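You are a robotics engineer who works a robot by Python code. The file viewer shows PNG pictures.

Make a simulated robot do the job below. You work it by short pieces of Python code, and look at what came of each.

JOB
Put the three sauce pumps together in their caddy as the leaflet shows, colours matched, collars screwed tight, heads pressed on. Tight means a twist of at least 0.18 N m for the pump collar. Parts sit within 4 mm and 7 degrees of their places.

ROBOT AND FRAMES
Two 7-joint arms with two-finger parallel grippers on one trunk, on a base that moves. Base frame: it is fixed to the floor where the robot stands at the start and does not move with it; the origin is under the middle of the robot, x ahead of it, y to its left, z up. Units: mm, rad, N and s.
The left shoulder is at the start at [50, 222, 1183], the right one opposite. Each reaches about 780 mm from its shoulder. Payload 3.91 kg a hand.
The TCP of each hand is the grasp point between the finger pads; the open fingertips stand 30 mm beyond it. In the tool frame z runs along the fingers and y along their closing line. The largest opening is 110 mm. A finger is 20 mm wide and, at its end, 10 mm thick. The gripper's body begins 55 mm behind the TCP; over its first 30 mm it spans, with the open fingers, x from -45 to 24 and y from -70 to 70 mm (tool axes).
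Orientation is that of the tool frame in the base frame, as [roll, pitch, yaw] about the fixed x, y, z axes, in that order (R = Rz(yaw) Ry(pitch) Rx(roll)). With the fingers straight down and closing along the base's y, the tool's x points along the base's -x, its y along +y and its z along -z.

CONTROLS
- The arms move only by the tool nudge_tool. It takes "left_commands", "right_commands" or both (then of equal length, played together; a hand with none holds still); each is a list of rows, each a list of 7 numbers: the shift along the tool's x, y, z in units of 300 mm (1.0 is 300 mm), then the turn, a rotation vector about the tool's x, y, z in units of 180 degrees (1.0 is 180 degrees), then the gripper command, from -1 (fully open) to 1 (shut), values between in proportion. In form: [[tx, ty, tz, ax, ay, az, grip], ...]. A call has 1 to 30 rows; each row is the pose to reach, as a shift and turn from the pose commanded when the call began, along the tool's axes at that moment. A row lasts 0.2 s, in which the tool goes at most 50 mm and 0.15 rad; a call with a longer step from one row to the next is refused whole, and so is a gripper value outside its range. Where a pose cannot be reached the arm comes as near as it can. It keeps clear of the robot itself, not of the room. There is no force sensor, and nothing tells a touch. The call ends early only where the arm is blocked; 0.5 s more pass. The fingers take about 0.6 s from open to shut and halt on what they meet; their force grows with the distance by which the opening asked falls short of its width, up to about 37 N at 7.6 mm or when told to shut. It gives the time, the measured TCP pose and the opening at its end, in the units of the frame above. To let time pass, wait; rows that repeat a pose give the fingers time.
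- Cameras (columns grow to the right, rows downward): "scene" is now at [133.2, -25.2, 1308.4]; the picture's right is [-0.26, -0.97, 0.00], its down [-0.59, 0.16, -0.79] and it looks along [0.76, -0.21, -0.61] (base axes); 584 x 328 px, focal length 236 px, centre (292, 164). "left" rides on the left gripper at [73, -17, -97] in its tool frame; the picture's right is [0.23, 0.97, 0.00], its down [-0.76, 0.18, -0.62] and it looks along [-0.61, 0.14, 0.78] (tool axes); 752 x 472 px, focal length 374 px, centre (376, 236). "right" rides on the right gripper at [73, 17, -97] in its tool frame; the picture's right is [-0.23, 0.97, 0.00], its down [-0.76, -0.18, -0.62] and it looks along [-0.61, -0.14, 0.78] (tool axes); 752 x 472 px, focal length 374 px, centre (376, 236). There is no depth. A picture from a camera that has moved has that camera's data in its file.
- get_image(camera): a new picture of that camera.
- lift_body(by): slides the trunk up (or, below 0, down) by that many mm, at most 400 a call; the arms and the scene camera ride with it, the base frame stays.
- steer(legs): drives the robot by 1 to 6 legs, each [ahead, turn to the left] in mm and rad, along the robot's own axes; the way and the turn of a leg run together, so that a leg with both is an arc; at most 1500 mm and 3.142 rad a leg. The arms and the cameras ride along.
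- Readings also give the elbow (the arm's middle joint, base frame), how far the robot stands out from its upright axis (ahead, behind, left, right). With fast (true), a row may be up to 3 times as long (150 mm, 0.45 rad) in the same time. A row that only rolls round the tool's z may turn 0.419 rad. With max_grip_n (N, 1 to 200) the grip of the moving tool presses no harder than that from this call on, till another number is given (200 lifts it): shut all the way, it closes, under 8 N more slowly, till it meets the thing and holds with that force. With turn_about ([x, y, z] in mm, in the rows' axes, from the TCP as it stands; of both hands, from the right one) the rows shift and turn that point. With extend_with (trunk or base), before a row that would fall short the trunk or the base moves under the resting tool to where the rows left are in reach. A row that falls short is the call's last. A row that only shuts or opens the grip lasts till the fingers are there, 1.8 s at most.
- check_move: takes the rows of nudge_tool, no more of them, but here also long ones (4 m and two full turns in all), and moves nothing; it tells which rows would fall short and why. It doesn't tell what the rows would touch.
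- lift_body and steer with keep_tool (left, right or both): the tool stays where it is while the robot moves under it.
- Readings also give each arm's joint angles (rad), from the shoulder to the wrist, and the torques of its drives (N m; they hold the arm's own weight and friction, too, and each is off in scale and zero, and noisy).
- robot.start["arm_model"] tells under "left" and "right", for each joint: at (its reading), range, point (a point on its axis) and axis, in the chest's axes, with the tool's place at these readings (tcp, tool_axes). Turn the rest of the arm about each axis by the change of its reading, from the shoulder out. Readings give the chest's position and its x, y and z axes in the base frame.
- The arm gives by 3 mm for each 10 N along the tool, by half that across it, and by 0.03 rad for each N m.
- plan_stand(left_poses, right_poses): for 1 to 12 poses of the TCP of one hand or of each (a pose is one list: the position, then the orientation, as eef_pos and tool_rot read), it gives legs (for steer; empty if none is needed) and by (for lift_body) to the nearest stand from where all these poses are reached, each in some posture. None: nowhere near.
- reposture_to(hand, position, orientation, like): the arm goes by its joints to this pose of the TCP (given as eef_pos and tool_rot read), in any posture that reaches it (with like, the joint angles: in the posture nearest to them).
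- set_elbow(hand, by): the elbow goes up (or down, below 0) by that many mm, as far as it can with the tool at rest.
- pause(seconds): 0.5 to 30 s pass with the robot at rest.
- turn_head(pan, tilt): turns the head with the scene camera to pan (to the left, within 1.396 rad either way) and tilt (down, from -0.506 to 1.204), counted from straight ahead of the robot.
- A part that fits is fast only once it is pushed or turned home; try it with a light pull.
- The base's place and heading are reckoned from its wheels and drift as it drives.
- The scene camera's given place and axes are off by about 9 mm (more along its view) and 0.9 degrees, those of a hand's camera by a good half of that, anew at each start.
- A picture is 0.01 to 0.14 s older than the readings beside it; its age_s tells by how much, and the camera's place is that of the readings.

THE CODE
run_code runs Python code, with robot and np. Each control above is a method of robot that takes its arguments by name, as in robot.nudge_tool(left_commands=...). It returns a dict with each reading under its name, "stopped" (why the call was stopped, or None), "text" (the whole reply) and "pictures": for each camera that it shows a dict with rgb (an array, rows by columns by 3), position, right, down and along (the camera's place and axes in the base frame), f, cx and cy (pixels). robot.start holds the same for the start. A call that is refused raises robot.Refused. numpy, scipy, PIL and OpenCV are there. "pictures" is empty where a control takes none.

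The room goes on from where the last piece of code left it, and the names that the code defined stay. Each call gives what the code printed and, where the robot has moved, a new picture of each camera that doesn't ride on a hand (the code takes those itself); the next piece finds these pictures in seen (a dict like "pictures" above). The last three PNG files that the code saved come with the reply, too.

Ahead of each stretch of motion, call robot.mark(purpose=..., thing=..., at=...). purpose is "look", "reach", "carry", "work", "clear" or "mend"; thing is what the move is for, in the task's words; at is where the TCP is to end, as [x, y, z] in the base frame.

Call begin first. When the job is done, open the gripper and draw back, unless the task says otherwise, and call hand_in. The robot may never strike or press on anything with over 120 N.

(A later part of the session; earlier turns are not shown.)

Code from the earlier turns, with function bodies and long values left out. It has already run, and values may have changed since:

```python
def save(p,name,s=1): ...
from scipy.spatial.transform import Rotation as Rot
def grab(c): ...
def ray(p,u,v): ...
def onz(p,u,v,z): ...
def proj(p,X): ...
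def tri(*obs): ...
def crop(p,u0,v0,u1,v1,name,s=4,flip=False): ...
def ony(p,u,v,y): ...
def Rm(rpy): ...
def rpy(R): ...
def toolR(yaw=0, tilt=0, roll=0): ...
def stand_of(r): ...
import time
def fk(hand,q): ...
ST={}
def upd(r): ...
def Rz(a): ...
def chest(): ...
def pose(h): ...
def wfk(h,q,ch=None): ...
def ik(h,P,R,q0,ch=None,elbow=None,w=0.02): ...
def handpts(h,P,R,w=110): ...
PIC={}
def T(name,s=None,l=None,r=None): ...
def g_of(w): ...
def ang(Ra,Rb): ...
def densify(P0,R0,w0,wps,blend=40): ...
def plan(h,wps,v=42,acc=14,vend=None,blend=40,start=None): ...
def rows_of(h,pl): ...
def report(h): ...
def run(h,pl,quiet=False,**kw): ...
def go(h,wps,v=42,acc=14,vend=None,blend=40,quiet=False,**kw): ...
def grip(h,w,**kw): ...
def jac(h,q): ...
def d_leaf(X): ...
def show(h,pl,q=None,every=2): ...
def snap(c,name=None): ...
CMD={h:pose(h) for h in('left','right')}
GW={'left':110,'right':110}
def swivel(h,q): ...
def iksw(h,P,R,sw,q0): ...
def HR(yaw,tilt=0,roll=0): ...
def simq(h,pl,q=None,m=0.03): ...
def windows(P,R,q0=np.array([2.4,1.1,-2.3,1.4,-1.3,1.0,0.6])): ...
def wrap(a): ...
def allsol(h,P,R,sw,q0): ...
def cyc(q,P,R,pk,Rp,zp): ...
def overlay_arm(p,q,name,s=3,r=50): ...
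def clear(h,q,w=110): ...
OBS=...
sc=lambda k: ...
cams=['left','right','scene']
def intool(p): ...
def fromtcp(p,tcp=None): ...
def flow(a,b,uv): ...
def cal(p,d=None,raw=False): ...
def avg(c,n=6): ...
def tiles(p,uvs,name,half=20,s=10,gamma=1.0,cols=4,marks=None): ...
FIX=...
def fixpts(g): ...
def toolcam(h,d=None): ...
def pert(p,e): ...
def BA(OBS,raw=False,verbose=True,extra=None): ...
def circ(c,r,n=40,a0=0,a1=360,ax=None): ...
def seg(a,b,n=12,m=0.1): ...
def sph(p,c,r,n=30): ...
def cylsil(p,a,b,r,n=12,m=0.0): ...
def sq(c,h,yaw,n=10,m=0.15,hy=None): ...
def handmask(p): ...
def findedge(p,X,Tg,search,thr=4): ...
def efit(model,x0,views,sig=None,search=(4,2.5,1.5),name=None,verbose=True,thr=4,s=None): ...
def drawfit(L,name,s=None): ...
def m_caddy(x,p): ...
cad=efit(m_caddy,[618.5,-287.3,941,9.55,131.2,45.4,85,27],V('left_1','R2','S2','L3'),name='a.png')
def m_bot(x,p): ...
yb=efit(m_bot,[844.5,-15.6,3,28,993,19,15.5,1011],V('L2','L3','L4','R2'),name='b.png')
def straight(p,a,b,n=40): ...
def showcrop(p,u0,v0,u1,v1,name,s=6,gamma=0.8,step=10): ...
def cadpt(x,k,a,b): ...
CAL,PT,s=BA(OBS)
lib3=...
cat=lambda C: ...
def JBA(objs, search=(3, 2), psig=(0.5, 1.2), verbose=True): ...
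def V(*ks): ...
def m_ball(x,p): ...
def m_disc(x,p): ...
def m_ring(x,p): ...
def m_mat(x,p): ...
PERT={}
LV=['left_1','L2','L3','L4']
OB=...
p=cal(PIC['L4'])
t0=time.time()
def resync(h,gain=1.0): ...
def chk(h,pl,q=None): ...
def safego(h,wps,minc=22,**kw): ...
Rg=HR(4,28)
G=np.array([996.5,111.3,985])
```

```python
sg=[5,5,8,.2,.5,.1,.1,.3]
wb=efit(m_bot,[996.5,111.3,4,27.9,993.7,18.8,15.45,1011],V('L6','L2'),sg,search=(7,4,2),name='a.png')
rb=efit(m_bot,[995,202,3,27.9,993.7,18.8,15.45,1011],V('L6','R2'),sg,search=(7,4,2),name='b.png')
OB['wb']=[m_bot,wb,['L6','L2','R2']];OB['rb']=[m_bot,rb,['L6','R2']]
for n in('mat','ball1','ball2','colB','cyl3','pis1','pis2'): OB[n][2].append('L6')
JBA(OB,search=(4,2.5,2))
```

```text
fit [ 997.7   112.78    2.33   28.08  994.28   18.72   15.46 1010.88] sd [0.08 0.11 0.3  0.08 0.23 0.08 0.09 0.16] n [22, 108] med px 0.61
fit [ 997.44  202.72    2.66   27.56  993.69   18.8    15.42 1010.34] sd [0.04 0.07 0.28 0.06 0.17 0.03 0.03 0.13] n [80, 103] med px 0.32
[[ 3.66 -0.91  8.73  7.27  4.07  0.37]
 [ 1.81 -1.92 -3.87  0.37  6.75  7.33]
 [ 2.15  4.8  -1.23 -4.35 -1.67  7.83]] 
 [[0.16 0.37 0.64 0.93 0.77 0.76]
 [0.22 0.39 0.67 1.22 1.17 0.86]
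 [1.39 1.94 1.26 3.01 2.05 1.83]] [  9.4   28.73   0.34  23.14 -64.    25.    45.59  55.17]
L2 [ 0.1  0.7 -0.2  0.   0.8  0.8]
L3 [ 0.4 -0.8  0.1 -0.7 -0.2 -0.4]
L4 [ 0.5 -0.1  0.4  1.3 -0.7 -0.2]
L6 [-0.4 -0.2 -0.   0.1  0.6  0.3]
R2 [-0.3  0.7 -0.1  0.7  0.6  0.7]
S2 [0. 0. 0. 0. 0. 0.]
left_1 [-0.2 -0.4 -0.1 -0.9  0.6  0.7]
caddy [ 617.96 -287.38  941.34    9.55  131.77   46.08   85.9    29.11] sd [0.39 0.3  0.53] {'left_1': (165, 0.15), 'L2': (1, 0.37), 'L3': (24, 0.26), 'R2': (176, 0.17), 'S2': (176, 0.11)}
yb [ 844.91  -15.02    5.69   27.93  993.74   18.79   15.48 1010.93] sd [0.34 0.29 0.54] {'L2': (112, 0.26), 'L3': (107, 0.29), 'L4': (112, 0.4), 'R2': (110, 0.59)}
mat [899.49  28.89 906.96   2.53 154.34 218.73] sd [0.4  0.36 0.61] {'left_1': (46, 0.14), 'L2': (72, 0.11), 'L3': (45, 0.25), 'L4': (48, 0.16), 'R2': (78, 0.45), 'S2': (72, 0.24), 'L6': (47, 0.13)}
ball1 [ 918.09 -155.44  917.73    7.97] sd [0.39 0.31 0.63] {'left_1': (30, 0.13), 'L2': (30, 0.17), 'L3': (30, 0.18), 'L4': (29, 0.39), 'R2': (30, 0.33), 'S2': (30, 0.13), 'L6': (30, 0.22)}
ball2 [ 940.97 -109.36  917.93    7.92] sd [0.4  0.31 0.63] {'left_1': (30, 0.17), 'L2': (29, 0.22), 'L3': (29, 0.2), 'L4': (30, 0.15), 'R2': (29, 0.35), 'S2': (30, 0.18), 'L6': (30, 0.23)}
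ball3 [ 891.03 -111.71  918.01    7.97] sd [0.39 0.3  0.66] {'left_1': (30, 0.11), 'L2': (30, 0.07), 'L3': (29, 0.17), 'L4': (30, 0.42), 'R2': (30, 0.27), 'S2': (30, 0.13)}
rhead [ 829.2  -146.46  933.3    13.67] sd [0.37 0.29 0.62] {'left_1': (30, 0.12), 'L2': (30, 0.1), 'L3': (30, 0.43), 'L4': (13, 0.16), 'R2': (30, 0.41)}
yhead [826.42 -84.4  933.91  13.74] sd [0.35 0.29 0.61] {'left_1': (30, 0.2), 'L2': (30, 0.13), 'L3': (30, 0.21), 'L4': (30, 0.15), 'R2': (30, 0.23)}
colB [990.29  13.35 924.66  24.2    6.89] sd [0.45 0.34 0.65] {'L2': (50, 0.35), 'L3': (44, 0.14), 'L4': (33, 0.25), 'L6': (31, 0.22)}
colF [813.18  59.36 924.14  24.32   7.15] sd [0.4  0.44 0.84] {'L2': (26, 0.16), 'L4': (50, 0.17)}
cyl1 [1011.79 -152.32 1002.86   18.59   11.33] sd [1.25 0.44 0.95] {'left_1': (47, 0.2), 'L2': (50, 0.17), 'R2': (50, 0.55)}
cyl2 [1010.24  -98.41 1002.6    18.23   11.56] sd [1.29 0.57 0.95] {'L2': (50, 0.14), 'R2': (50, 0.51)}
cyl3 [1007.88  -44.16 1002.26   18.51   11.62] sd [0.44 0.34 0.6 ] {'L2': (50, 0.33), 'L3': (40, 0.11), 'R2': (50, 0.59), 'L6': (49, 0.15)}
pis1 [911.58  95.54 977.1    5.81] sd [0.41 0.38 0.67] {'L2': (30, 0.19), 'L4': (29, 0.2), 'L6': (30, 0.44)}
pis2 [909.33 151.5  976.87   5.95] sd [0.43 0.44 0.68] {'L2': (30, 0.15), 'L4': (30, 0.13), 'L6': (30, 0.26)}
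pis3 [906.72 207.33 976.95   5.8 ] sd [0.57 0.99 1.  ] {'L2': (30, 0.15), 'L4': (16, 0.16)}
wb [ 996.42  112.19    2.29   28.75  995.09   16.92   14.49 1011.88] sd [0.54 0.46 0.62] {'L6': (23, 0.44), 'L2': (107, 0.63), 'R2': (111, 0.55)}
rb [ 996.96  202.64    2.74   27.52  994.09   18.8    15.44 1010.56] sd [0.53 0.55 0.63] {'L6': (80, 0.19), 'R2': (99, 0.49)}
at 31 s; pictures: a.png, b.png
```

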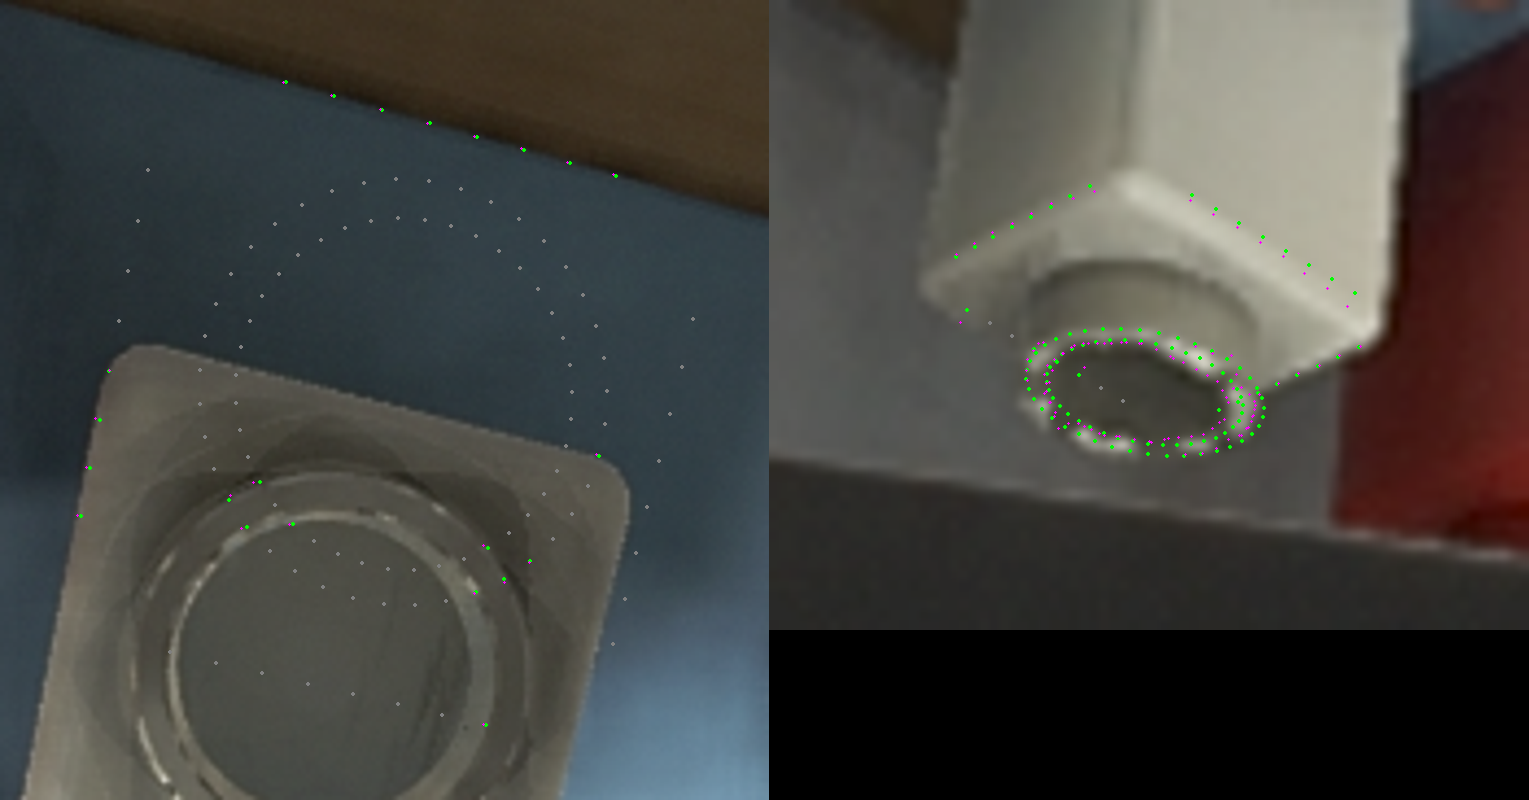

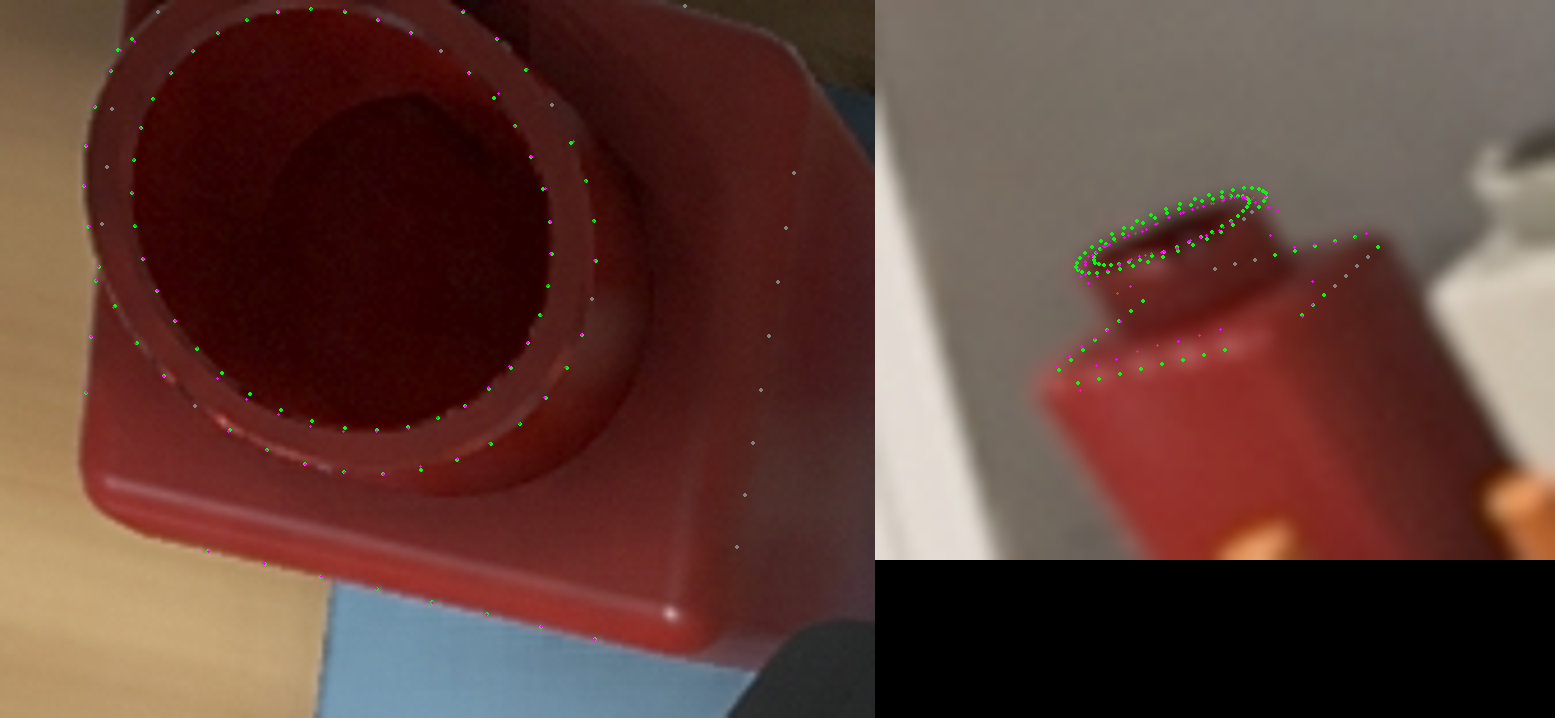

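```python
snap('right','R6');snap('scene','S6')
p=V('L6')[0]; print(p['position'],onz(p,351,182.5,1011))
print(tri((p,351,182.5),(V('L2')[0],423,339.5)),tri((p,351,182.5),(V('R2')[0],195.5,112.5)),tri((V('L2')[0],423,339.5),(V('R2')[0],195.5,112.5)))
print([onz(V('L4')[0],u/2,v/2,907) for u,v in((305,88),(428,78),(85,105),(210,95))])
showcrop(PIC['R2'],130,90,290,200,'a.png',6);showcrop(PIC['R6'],130,90,290,200,'b.png',6)
```

```text
[ 975.99   122.173 1166.01 ] [ 971.379  113.194 1011.   ]
(array([ 977.4,  107. , 1022.3]), [array([21.3, -9.8]), array([5.9, 0.9])]) (array([ 976.4,  106.5, 1016.4]), [array([20.1, -7.2]), array([-4.3,  1.8])]) (array([ 997.1,  110.9, 1012.4]), [array([-0.2, -0.1]), array([-0.2,  0. ])])
[array([974.71 , 138.614, 907.   ]), array([977.048,  87.278, 907.   ]), array([970.824, 231.35 , 907.   ]), array([973.169, 178.488, 907.   ])]
at 31 s; pictures: a.png, b.png
```

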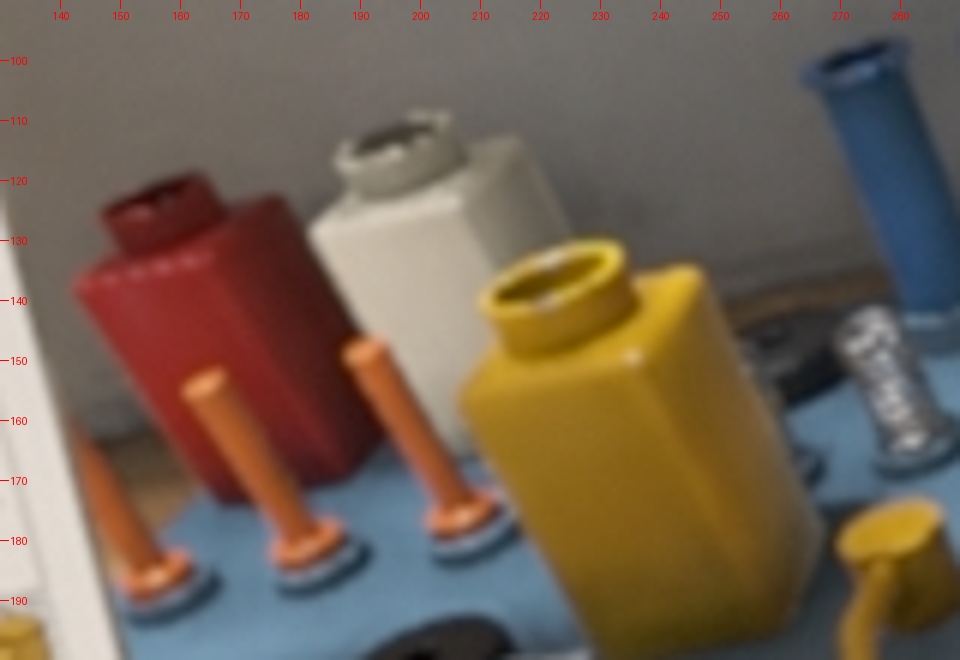

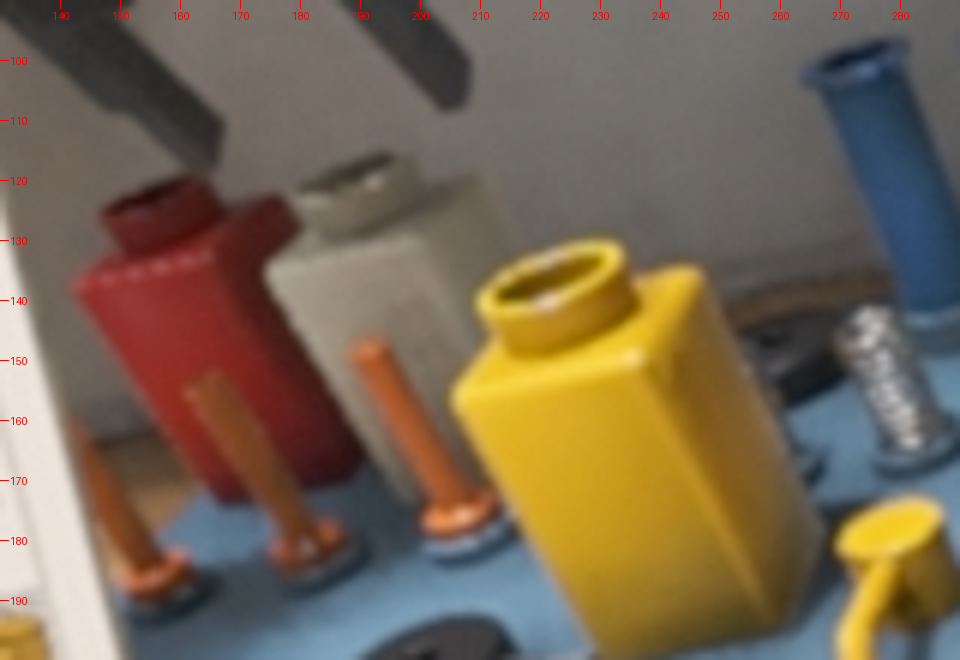

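```python
OB.pop('wb')
wb=efit(m_bot,[971.4,113.2,3,27.9,993.7,18.8,15.45,1011],V('L6','R6'),sg,search=(5,3,2),name='a.png')
```

```text
fit [ 970.86  112.51    2.32   27.49  995.2    18.83   15.34 1011.29] sd [0.03 0.03 0.19 0.05 0.24 0.03 0.03 0.13] n [110, 107] med px 0.32
at 31 s; pictures: a.png
```

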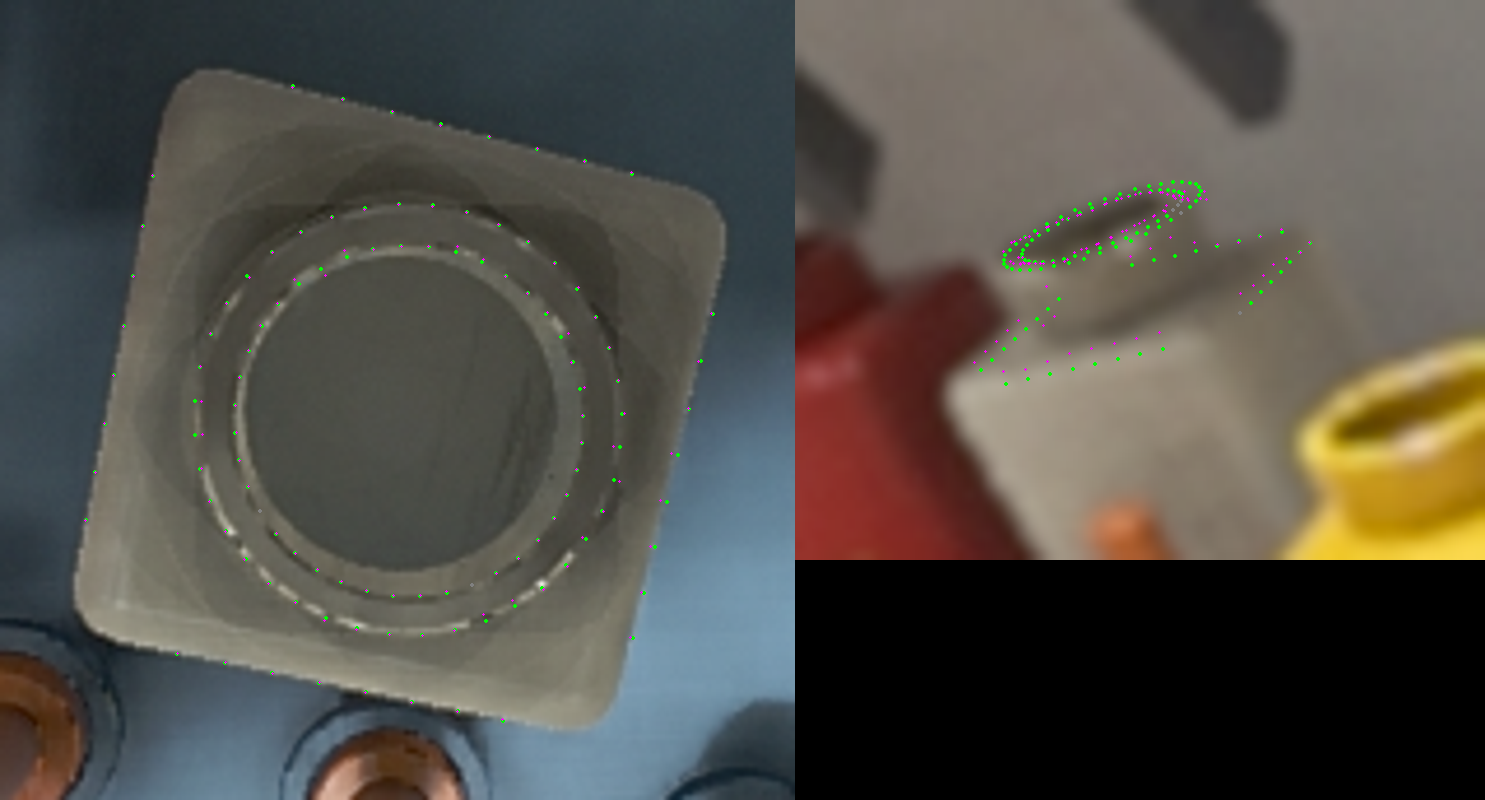

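```python
Rg=HR(2.3,20); G=np.array([971,112.6,986.])
robot.mark(purpose='reach',thing='mayo bottle',at=G.tolist())
safego('left',[(G-45*Rg[:,2],Rg,72),(G,Rg,72)],v=25,acc=12,blend=12)
save(snap('left','L7'),'left.png',2)
wb=efit(m_bot,wb,V('L7'),[5,5,8,.1,.3,.1,.1,.2],search=(7,4,2),name='a.png')
```

```text
rows 6 clear arm/hand [ 67 231] ik err 0.0 q end [ 0.3   1.77 -0.93  1.14 -1.28  0.79  0.52] elbow [ 656.  188. 1285.]
left t 33.1 at [970.4 112.5 985.5] err [-0.6 -0.1 -0.5] rot [ 0.6 -0.9  3.1] w 72.1 elbow [656.8, 184.8, 1284.3] q [0.286, 1.77, -0.927, 1.14, -1.279, 0.792, 0.527] stopped None
   clear now (67, 271) chest z 1240.3
fit [ 971.83  112.59    2.28   27.27  994.33   18.57   15.14 1011.07] sd [0.06 0.03 0.21 0.06 0.2  0.04 0.03 0.15] n [98] med px 0.15
at 33 s; pictures: scene, left.png, a.png
```

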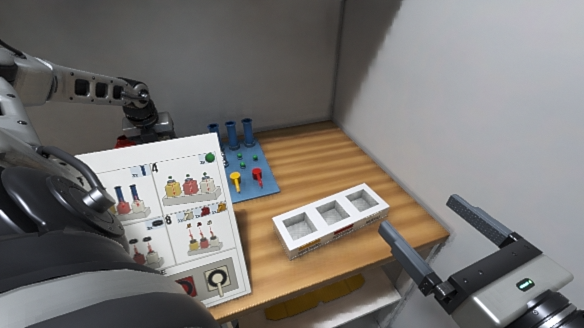

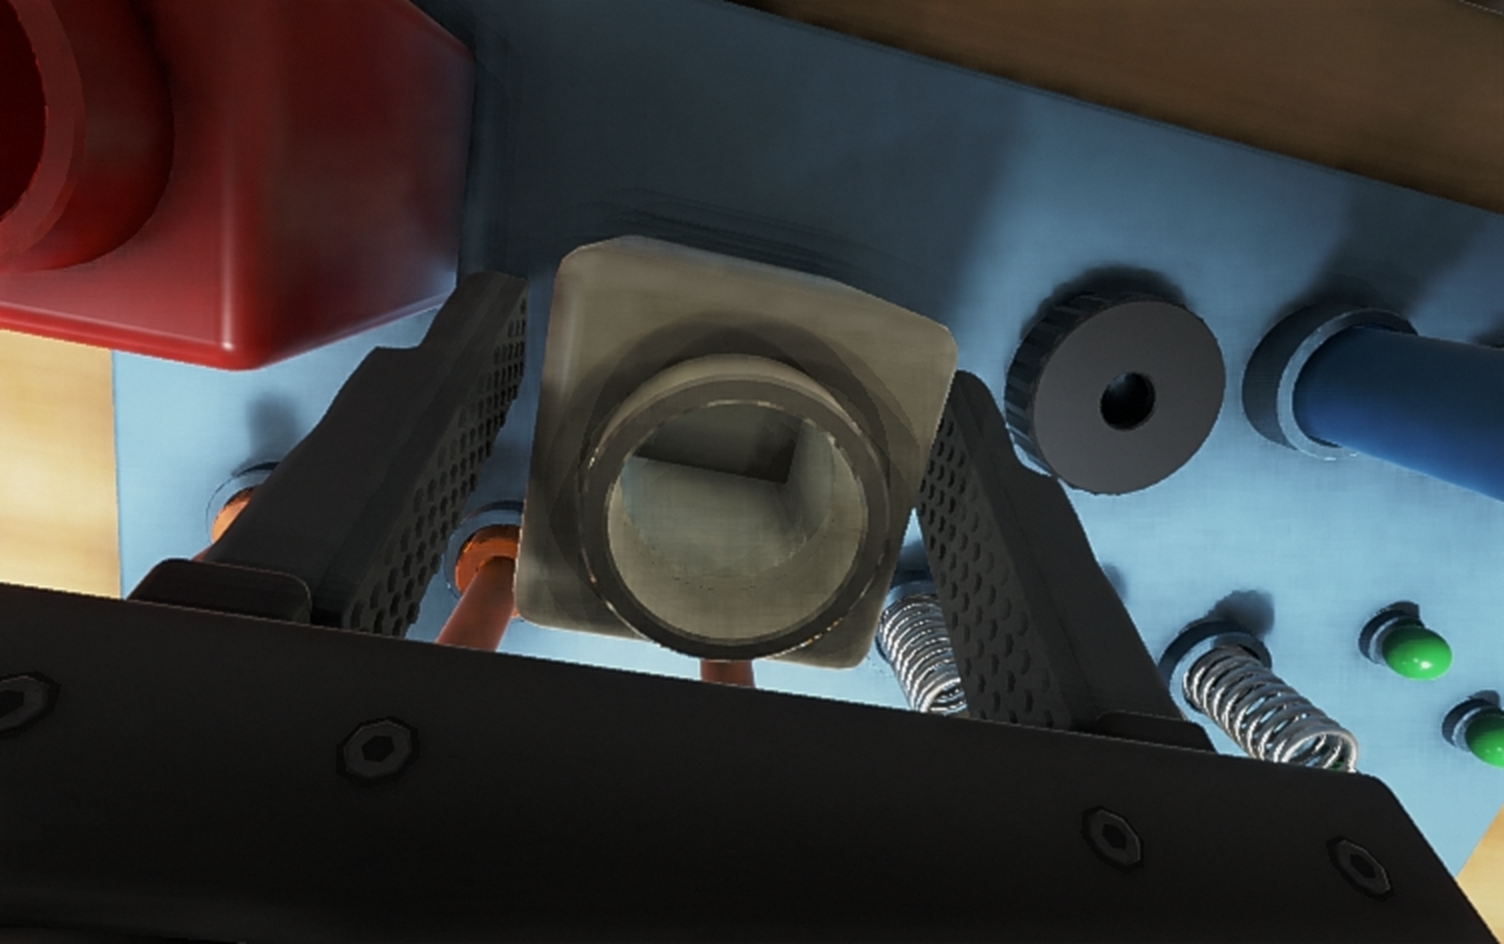

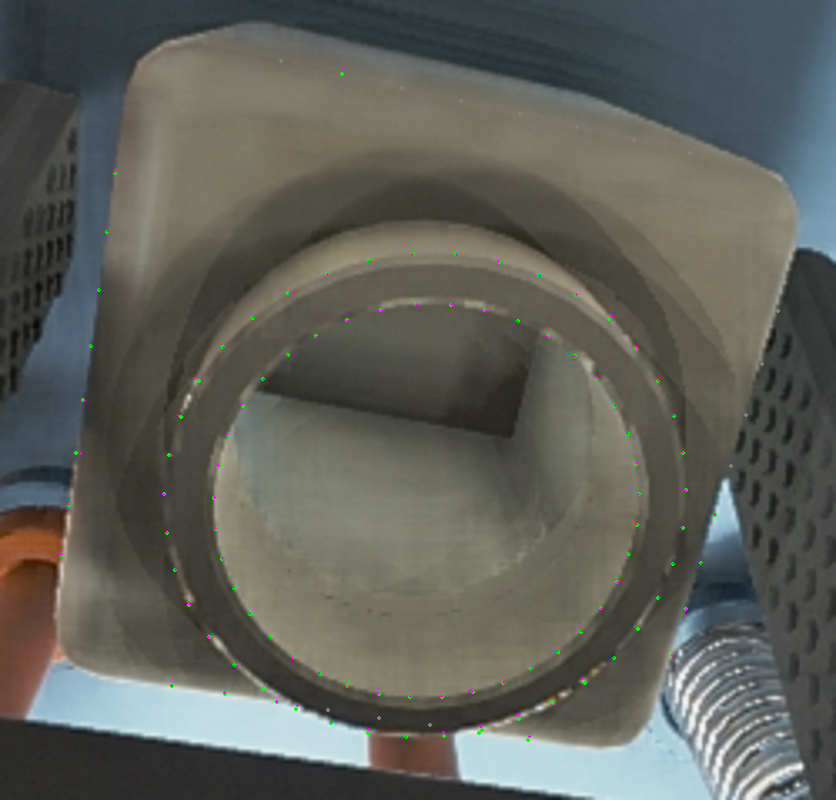

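```python
grip('left',0,max_grip_n=30); GW['left']=0
Lg=snap('left','L8'); Pg,Rg_=pose('left')
wb2=efit(m_bot,wb,V('L8'),[5,5,8,.1,.3,.1,.1,.2],search=(5,3,2))
cad=OB['caddy'][1]; CY=cad[3]
def pocket(k): return np.array(cad[:3])+Rz(np.radians(cad[3]))@[0,k*cad[6],0]   # 1 mustard, 0 ketchup, -1 mayo
Q=pocket(-1); Rp=HR(CY-90,20); print(Q)
wps=[(G+[-4,0,60],Rg),([915,40,1118],HR(-5,20)),([790,-190,1118],HR(-50,20)),([Q[0]+15,Q[1]+15,1075],Rp),([Q[0],Q[1],1040],Rp)]
pl=plan('left',wps); show('left',pl)
```

```text
left t 34.0 at [970.3 112.5 985.5] err [-0.7 -0.1 -0.5] rot [ 0.6 -0.9  1.1] w 55.6 elbow [654.3, 187.0, 1283.9] q [0.286, 1.772, -0.927, 1.141, -1.281, 0.791, 0.527] stopped None
fit [ 971.9   112.7     2.32   27.25  994.18   18.52   15.12 1011.07] sd [0.07 0.03 0.32 0.09 0.19 0.04 0.03 0.17] n [80] med px 0.14
[ 632.216 -372.094  941.341]
0 [970. 113. 996.] 0.0 73 266 [ 654.  189. 1292.] [ 0.29  1.79 -0.93  1.15 -1.27  0.8   0.52]
2 [ 961.  104. 1051.] 0.0 103 239 [ 640.  195. 1326.] [ 0.32  1.92 -0.89  1.25 -1.24  0.89  0.53]
4 [ 925.   53. 1103.] 0.0 133 189 [ 621.  197. 1364.] [ 0.33  2.06 -0.78  1.48 -1.26  0.95  0.62]
6 [ 886.  -14. 1118.] 0.0 136 137 [ 619.  192. 1374.] [ 0.29  2.08 -0.63  1.66 -1.3   0.97  0.63]
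8 [ 846.  -87. 1118.] 0.0 110 98 [ 634.  178. 1365.] [ 0.18  2.02 -0.41  1.77 -1.36  1.01  0.61]
10 [ 806. -160. 1118.] 0.0 94 102 [ 653.  146. 1359.] [-0.11  2.   -0.04  1.82 -1.37  1.02  0.55]
12 [ 759. -227. 1109.] 0.0 103 130 [ 661.   95. 1377.] [-0.41  2.12  0.22  1.84 -1.31  0.91  0.51]
14 [ 706. -289. 1093.] 0.0 113 151 [ 661.   34. 1389.] [-0.64  2.28  0.4   1.84 -1.26  0.8   0.48]
16 [ 656. -347. 1077.] 0.0 131 201 [ 653.  -27. 1388.] [-0.82  2.44  0.55  1.77 -1.21  0.73  0.41]
18 [ 635. -369. 1047.] 0.0 131 223 [ 647.  -62. 1379.] [-0.92  2.54  0.57  1.74 -1.24  0.65  0.46]
19 [ 632. -372. 1040.] 0.0 128 226 [ 649.  -66. 1373.] [-0.95  2.54  0.59  1.74 -1.27  0.65  0.49]
at 34 s; pictures: scene
```

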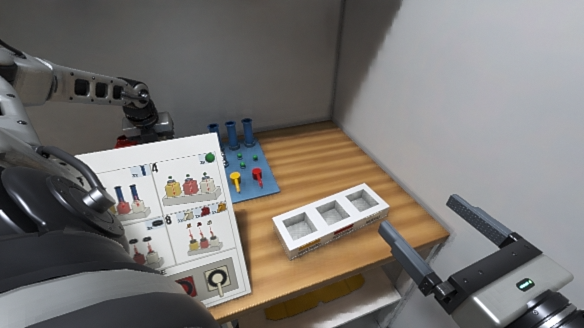

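```python
def canreach(h,wps):
    pl=plan(h,wps); k=max(1,int(np.ceil(len(pl)/29))); pl=pl[::k]+[pl[-1]]
    t=robot.check_move(**{h+'_commands':[[float(x) for x in r] for r in rows_of(h,pl[:30])]})['text']; print(t); return 'fall short' not in t
assert canreach('left',wps+[([Q[0],Q[1],985],Rp)])
robot.mark(purpose='carry',thing='mayo bottle',at=[Q[0],Q[1],989])
safego('left',wps)
save(snap('left','L9'),'left.png',2);save(snap('right','R9'),'right.png',2);snap('scene','S9');
```

```text
every row is in reach
rows 20 clear arm/hand [73 94] ik err 0.0 q end [-0.95  2.54  0.59  1.74 -1.27  0.65  0.49] elbow [ 649.  -66. 1373.]
left t 38.4 at [ 632.8 -372.8 1039.7] err [ 0.6 -0.7 -0.3] rot [ 3.1 -0.   2.3] w 55.6 elbow [652.4, -63.2, 1370.3] q [-0.972, 2.517, 0.625, 1.73, -1.306, 0.682, 0.504] stopped None
   clear now (125, 227) chest z 1241.4
at 38 s; pictures: scene, left.png, right.png
```

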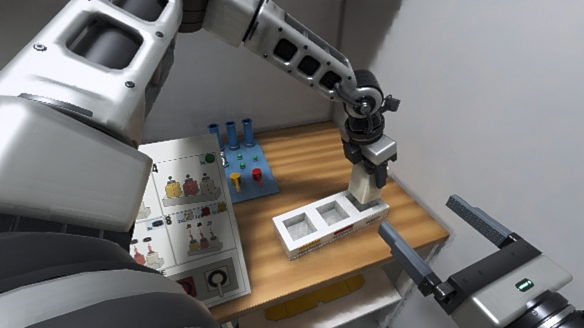

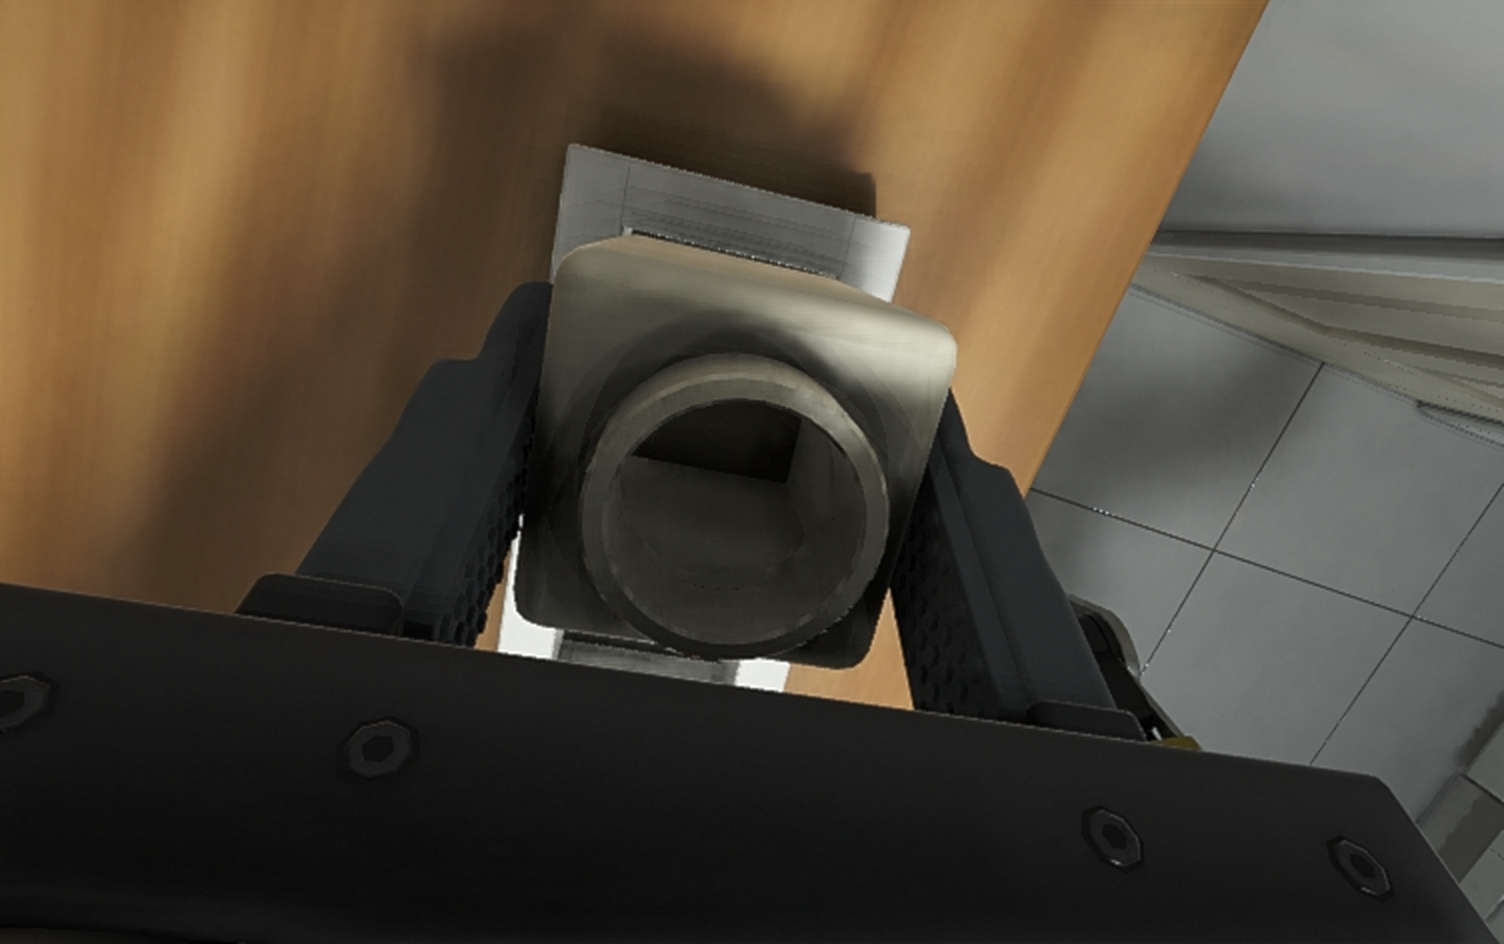

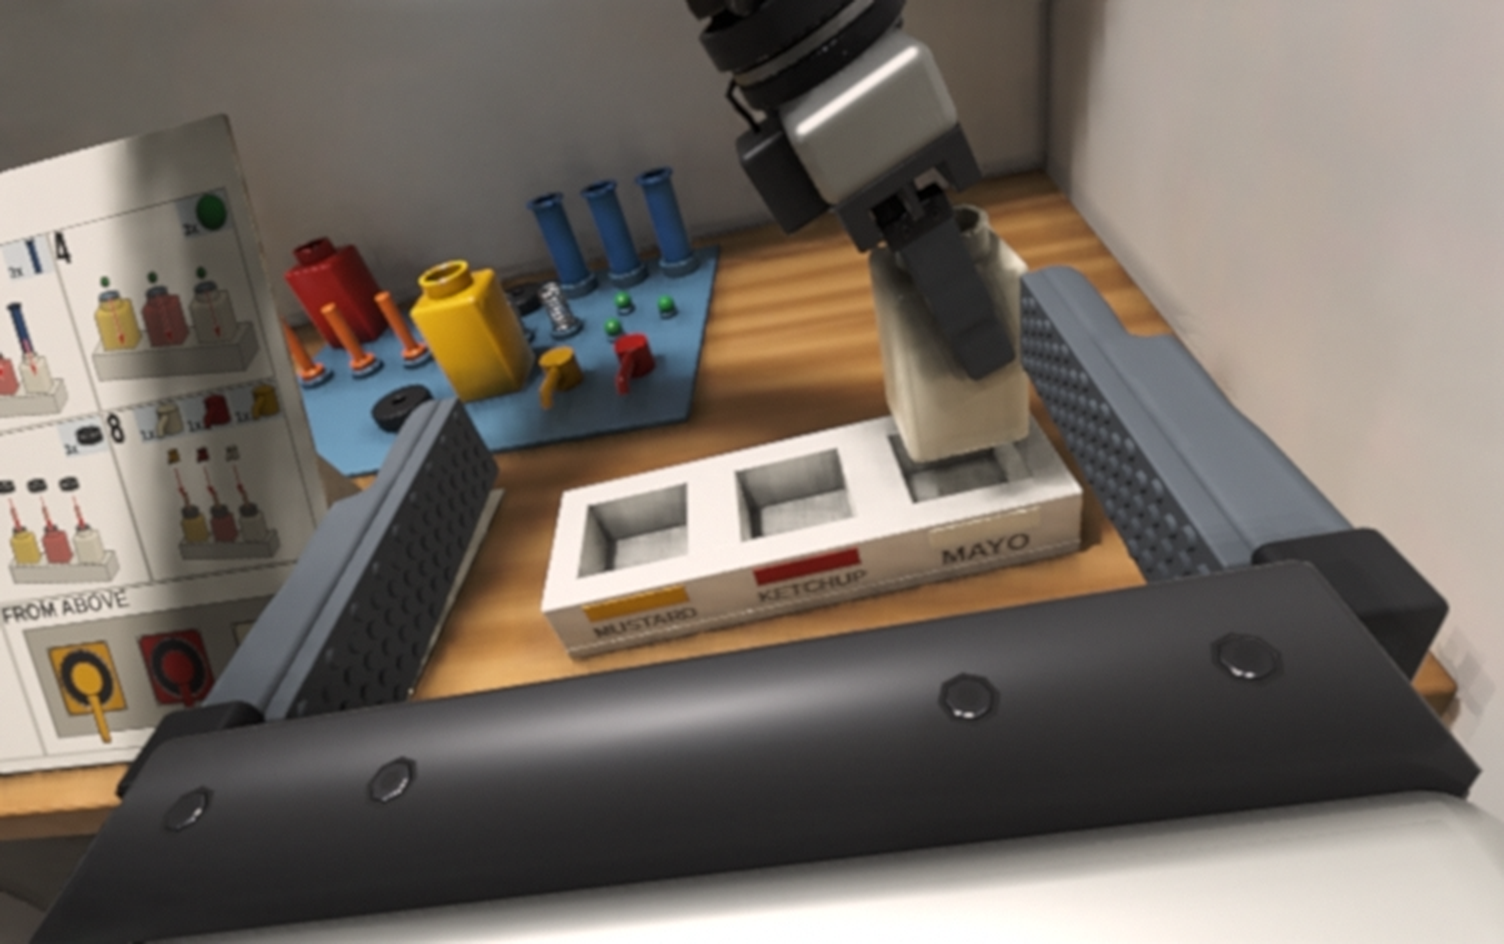

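```python
def held(Xw,at):  # world point at grasp pose -> tool coords
    return at[1].T@(np.array(Xw)-at[0])
def world(Xt,at=None):
    at=at or pose('left'); return at[1]@Xt+at[0]
Bt=held([wb2[0],wb2[1],1011],(Pg,Rg_)); Bb=held([wb2[0],wb2[1],907],(Pg,Rg_))
print('top',world(Bt),'bottom',world(Bb),'pocket',Q)
def m_cadend(x,p):
    c=np.array([x[0],x[1],cad[2]]); y=np.radians(x[2]); R=Rz(y); hl,hw,pi,hp=cad[4:8]; f=lambda a,b:c+R@[a,b,0]
    return [seg(f(-hw,-hl),f(hw,-hl),30,.03),seg(f(hw,-hl),f(hw,-hl+30),12),seg(f(-hw,-hl),f(-hw,-hl+18),8),seg(f(-hp,-pi-hp),f(hp,-pi-hp),14),seg(f(hw,-35),f(hw,-22),5),seg(f(-hw,-22),f(-hw,-14),4),seg(f(hp,-27),f(hp,-20),4),seg(f(-hp,-22),f(-hp,-15),4)]
x=efit(m_cadend,[cad[0],cad[1],cad[3]],V('L9'),name='a.png'); print('pocket by L9',np.r_[x[:2],0]+Rz(np.radians(x[2]))@[0,-cad[6],0])
def m_botside(x,p):
    c=np.array([x[0],x[1],x[2]]); y=np.radians(x[3]); R=Rz(y); h=27.8; r=4.5; C=[]
    f=lambda a,b,z:c+R@[a,b,z]
    sil=[]
    for a in(-1,1):
        for b in(-1,1): sil+=cylsil(p,f(a*(h-r),b*(h-r),8),f(a*(h-r),b*(h-r),x[4]),r,12)
    nrm=np.cross(c-p['position'],[0,0,1]); k=[(s[0][0]-p['position'])@nrm/np.linalg.norm((s[0][0]-p['position'])[:2]) for s in sil]
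    return [sil[int(np.argmin(k))],sil[int(np.argmax(k))]]
b=world(Bb)
x=efit(m_botside,[b[0],b[1],b[2],CY,40],V('R9'),[0.3,5,.01,.01,.01],name='b.png')
x=efit(m_caddy,cad,V('R9','S9'),[3,3,.01,1,.01,.01,.01,.01])
```

```text
top [ 633.218 -374.464 1065.193] bottom [ 633.148 -374.054  961.194] pocket [ 632.216 -372.094  941.341]
fit [ 618.97 -287.61    9.27] sd [0.21 0.05 0.09] n [54] med px 0.18
pocket by L9 [ 632.803 -372.39     0.   ]
fit [ 632.97 -372.4   961.19    9.55   40.  ] sd [0.29 0.12 0.01 0.01 0.01] n [19] med px 0.31
fit [ 618.82 -286.67  941.35    9.64  131.77   46.08   85.91   29.11] sd [0.08 0.07 0.01 0.07 0.01 0.01 0.01 0.01] n [156, 163] med px 0.33
at 38 s; pictures: a.png, b.png
```

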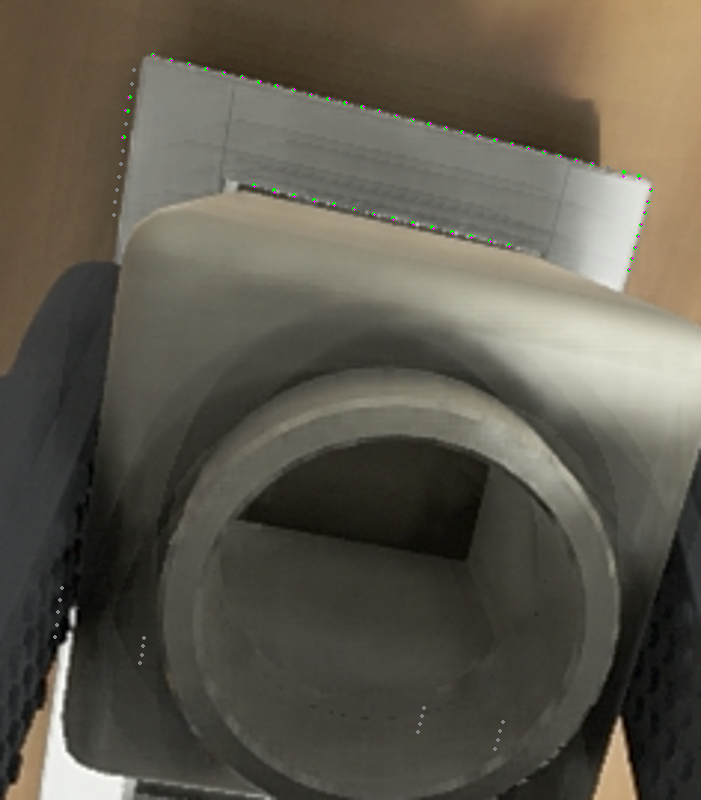

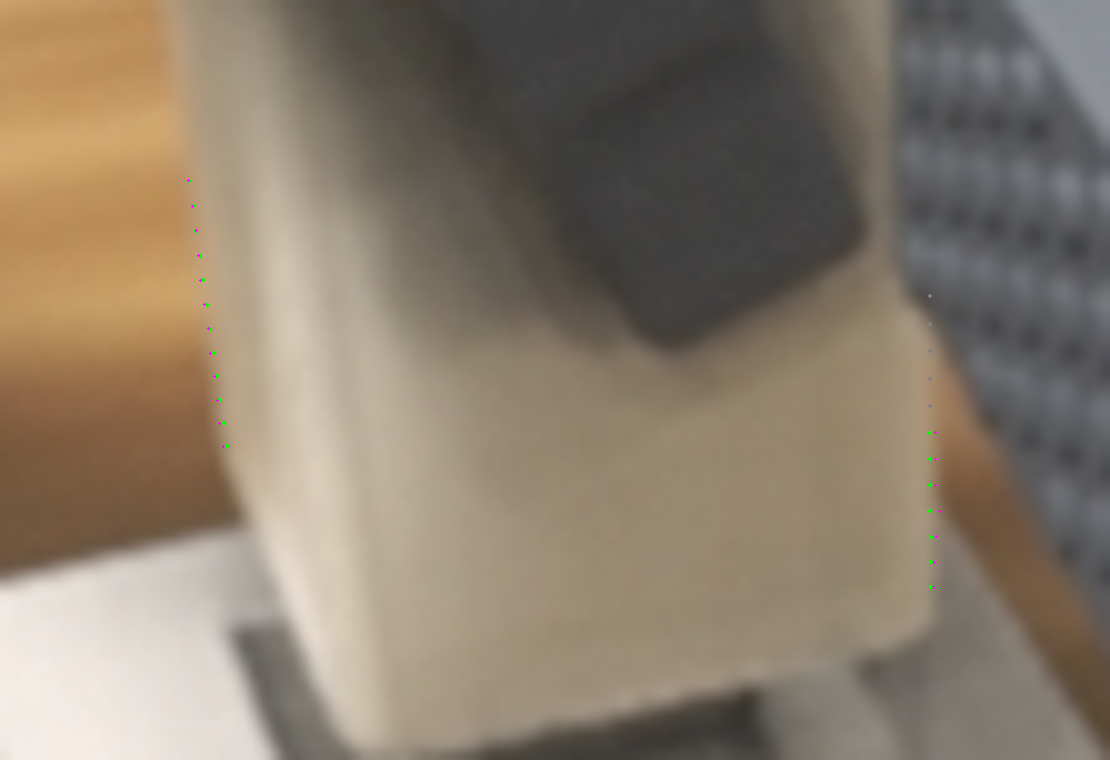

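```python
def rel(h,ds,v=10,acc=8,vend=None,blend=5,quiet=False,w=None,**kw):
    P,R=CMD[h]; return go(h,[(P+np.array(d,float),R,w) for d in ds],v=v,acc=acc,vend=vend,blend=blend,quiet=quiet,**kw)
def tq(h='left'): return np.array(ST[h+'_joint torques'])
def force(h,dt):
    J=jac(h,ST[h+'_joint angles']).copy(); J[:3]*=0.3
    return np.linalg.lstsq(J.T,-dt,rcond=None)[0]
robot.mark(purpose='carry',thing='mayo bottle',at=[Q[0],Q[1],989])
t0=tq()
rel('left',[[-0.3,1.3,-10],[-0.3,1.3,-27]],v=10,vend=4); print(world(Bb),tq()-t0)
e=pose('left')[0]-CMD['left'][0]
if e[2]<1.2:
    rel('left',[[0,0,-24]],v=10,vend=3); print(world(Bb),tq()-t0)
save(snap('left','L10'),'left.png',2);save(snap('right','R10'),'right.png',2)
```

```text
left t 39.4 at [ 632.2 -372.7 1013.3] err [ 0.3 -1.9  0.3] rot [ 3.1 -0.   2.3] w 55.6 elbow [657.8, -66.7, 1348.4] q [-1.059, 2.499, 0.656, 1.723, -1.408, 0.663, 0.56] stopped None
[ 632.548 -373.954  934.794] [ 0.35 -0.88  0.45  0.29 -0.06  0.02 -0.04]
left t 40.6 at [ 631.6 -371.7  988.3] err [-0.3 -0.9 -0.7] rot [ 3.1 -0.   3.3] w 55.6 elbow [658.6, -81.1, 1337.9] q [-1.11, 2.522, 0.634, 1.703, -1.449, 0.607, 0.593] stopped None
[ 631.949 -372.954  909.794] [ 0.09 -0.09 -0.42  0.19 -0.14 -0.01  0.02]
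at 41 s; pictures: scene, left.png, right.png
```

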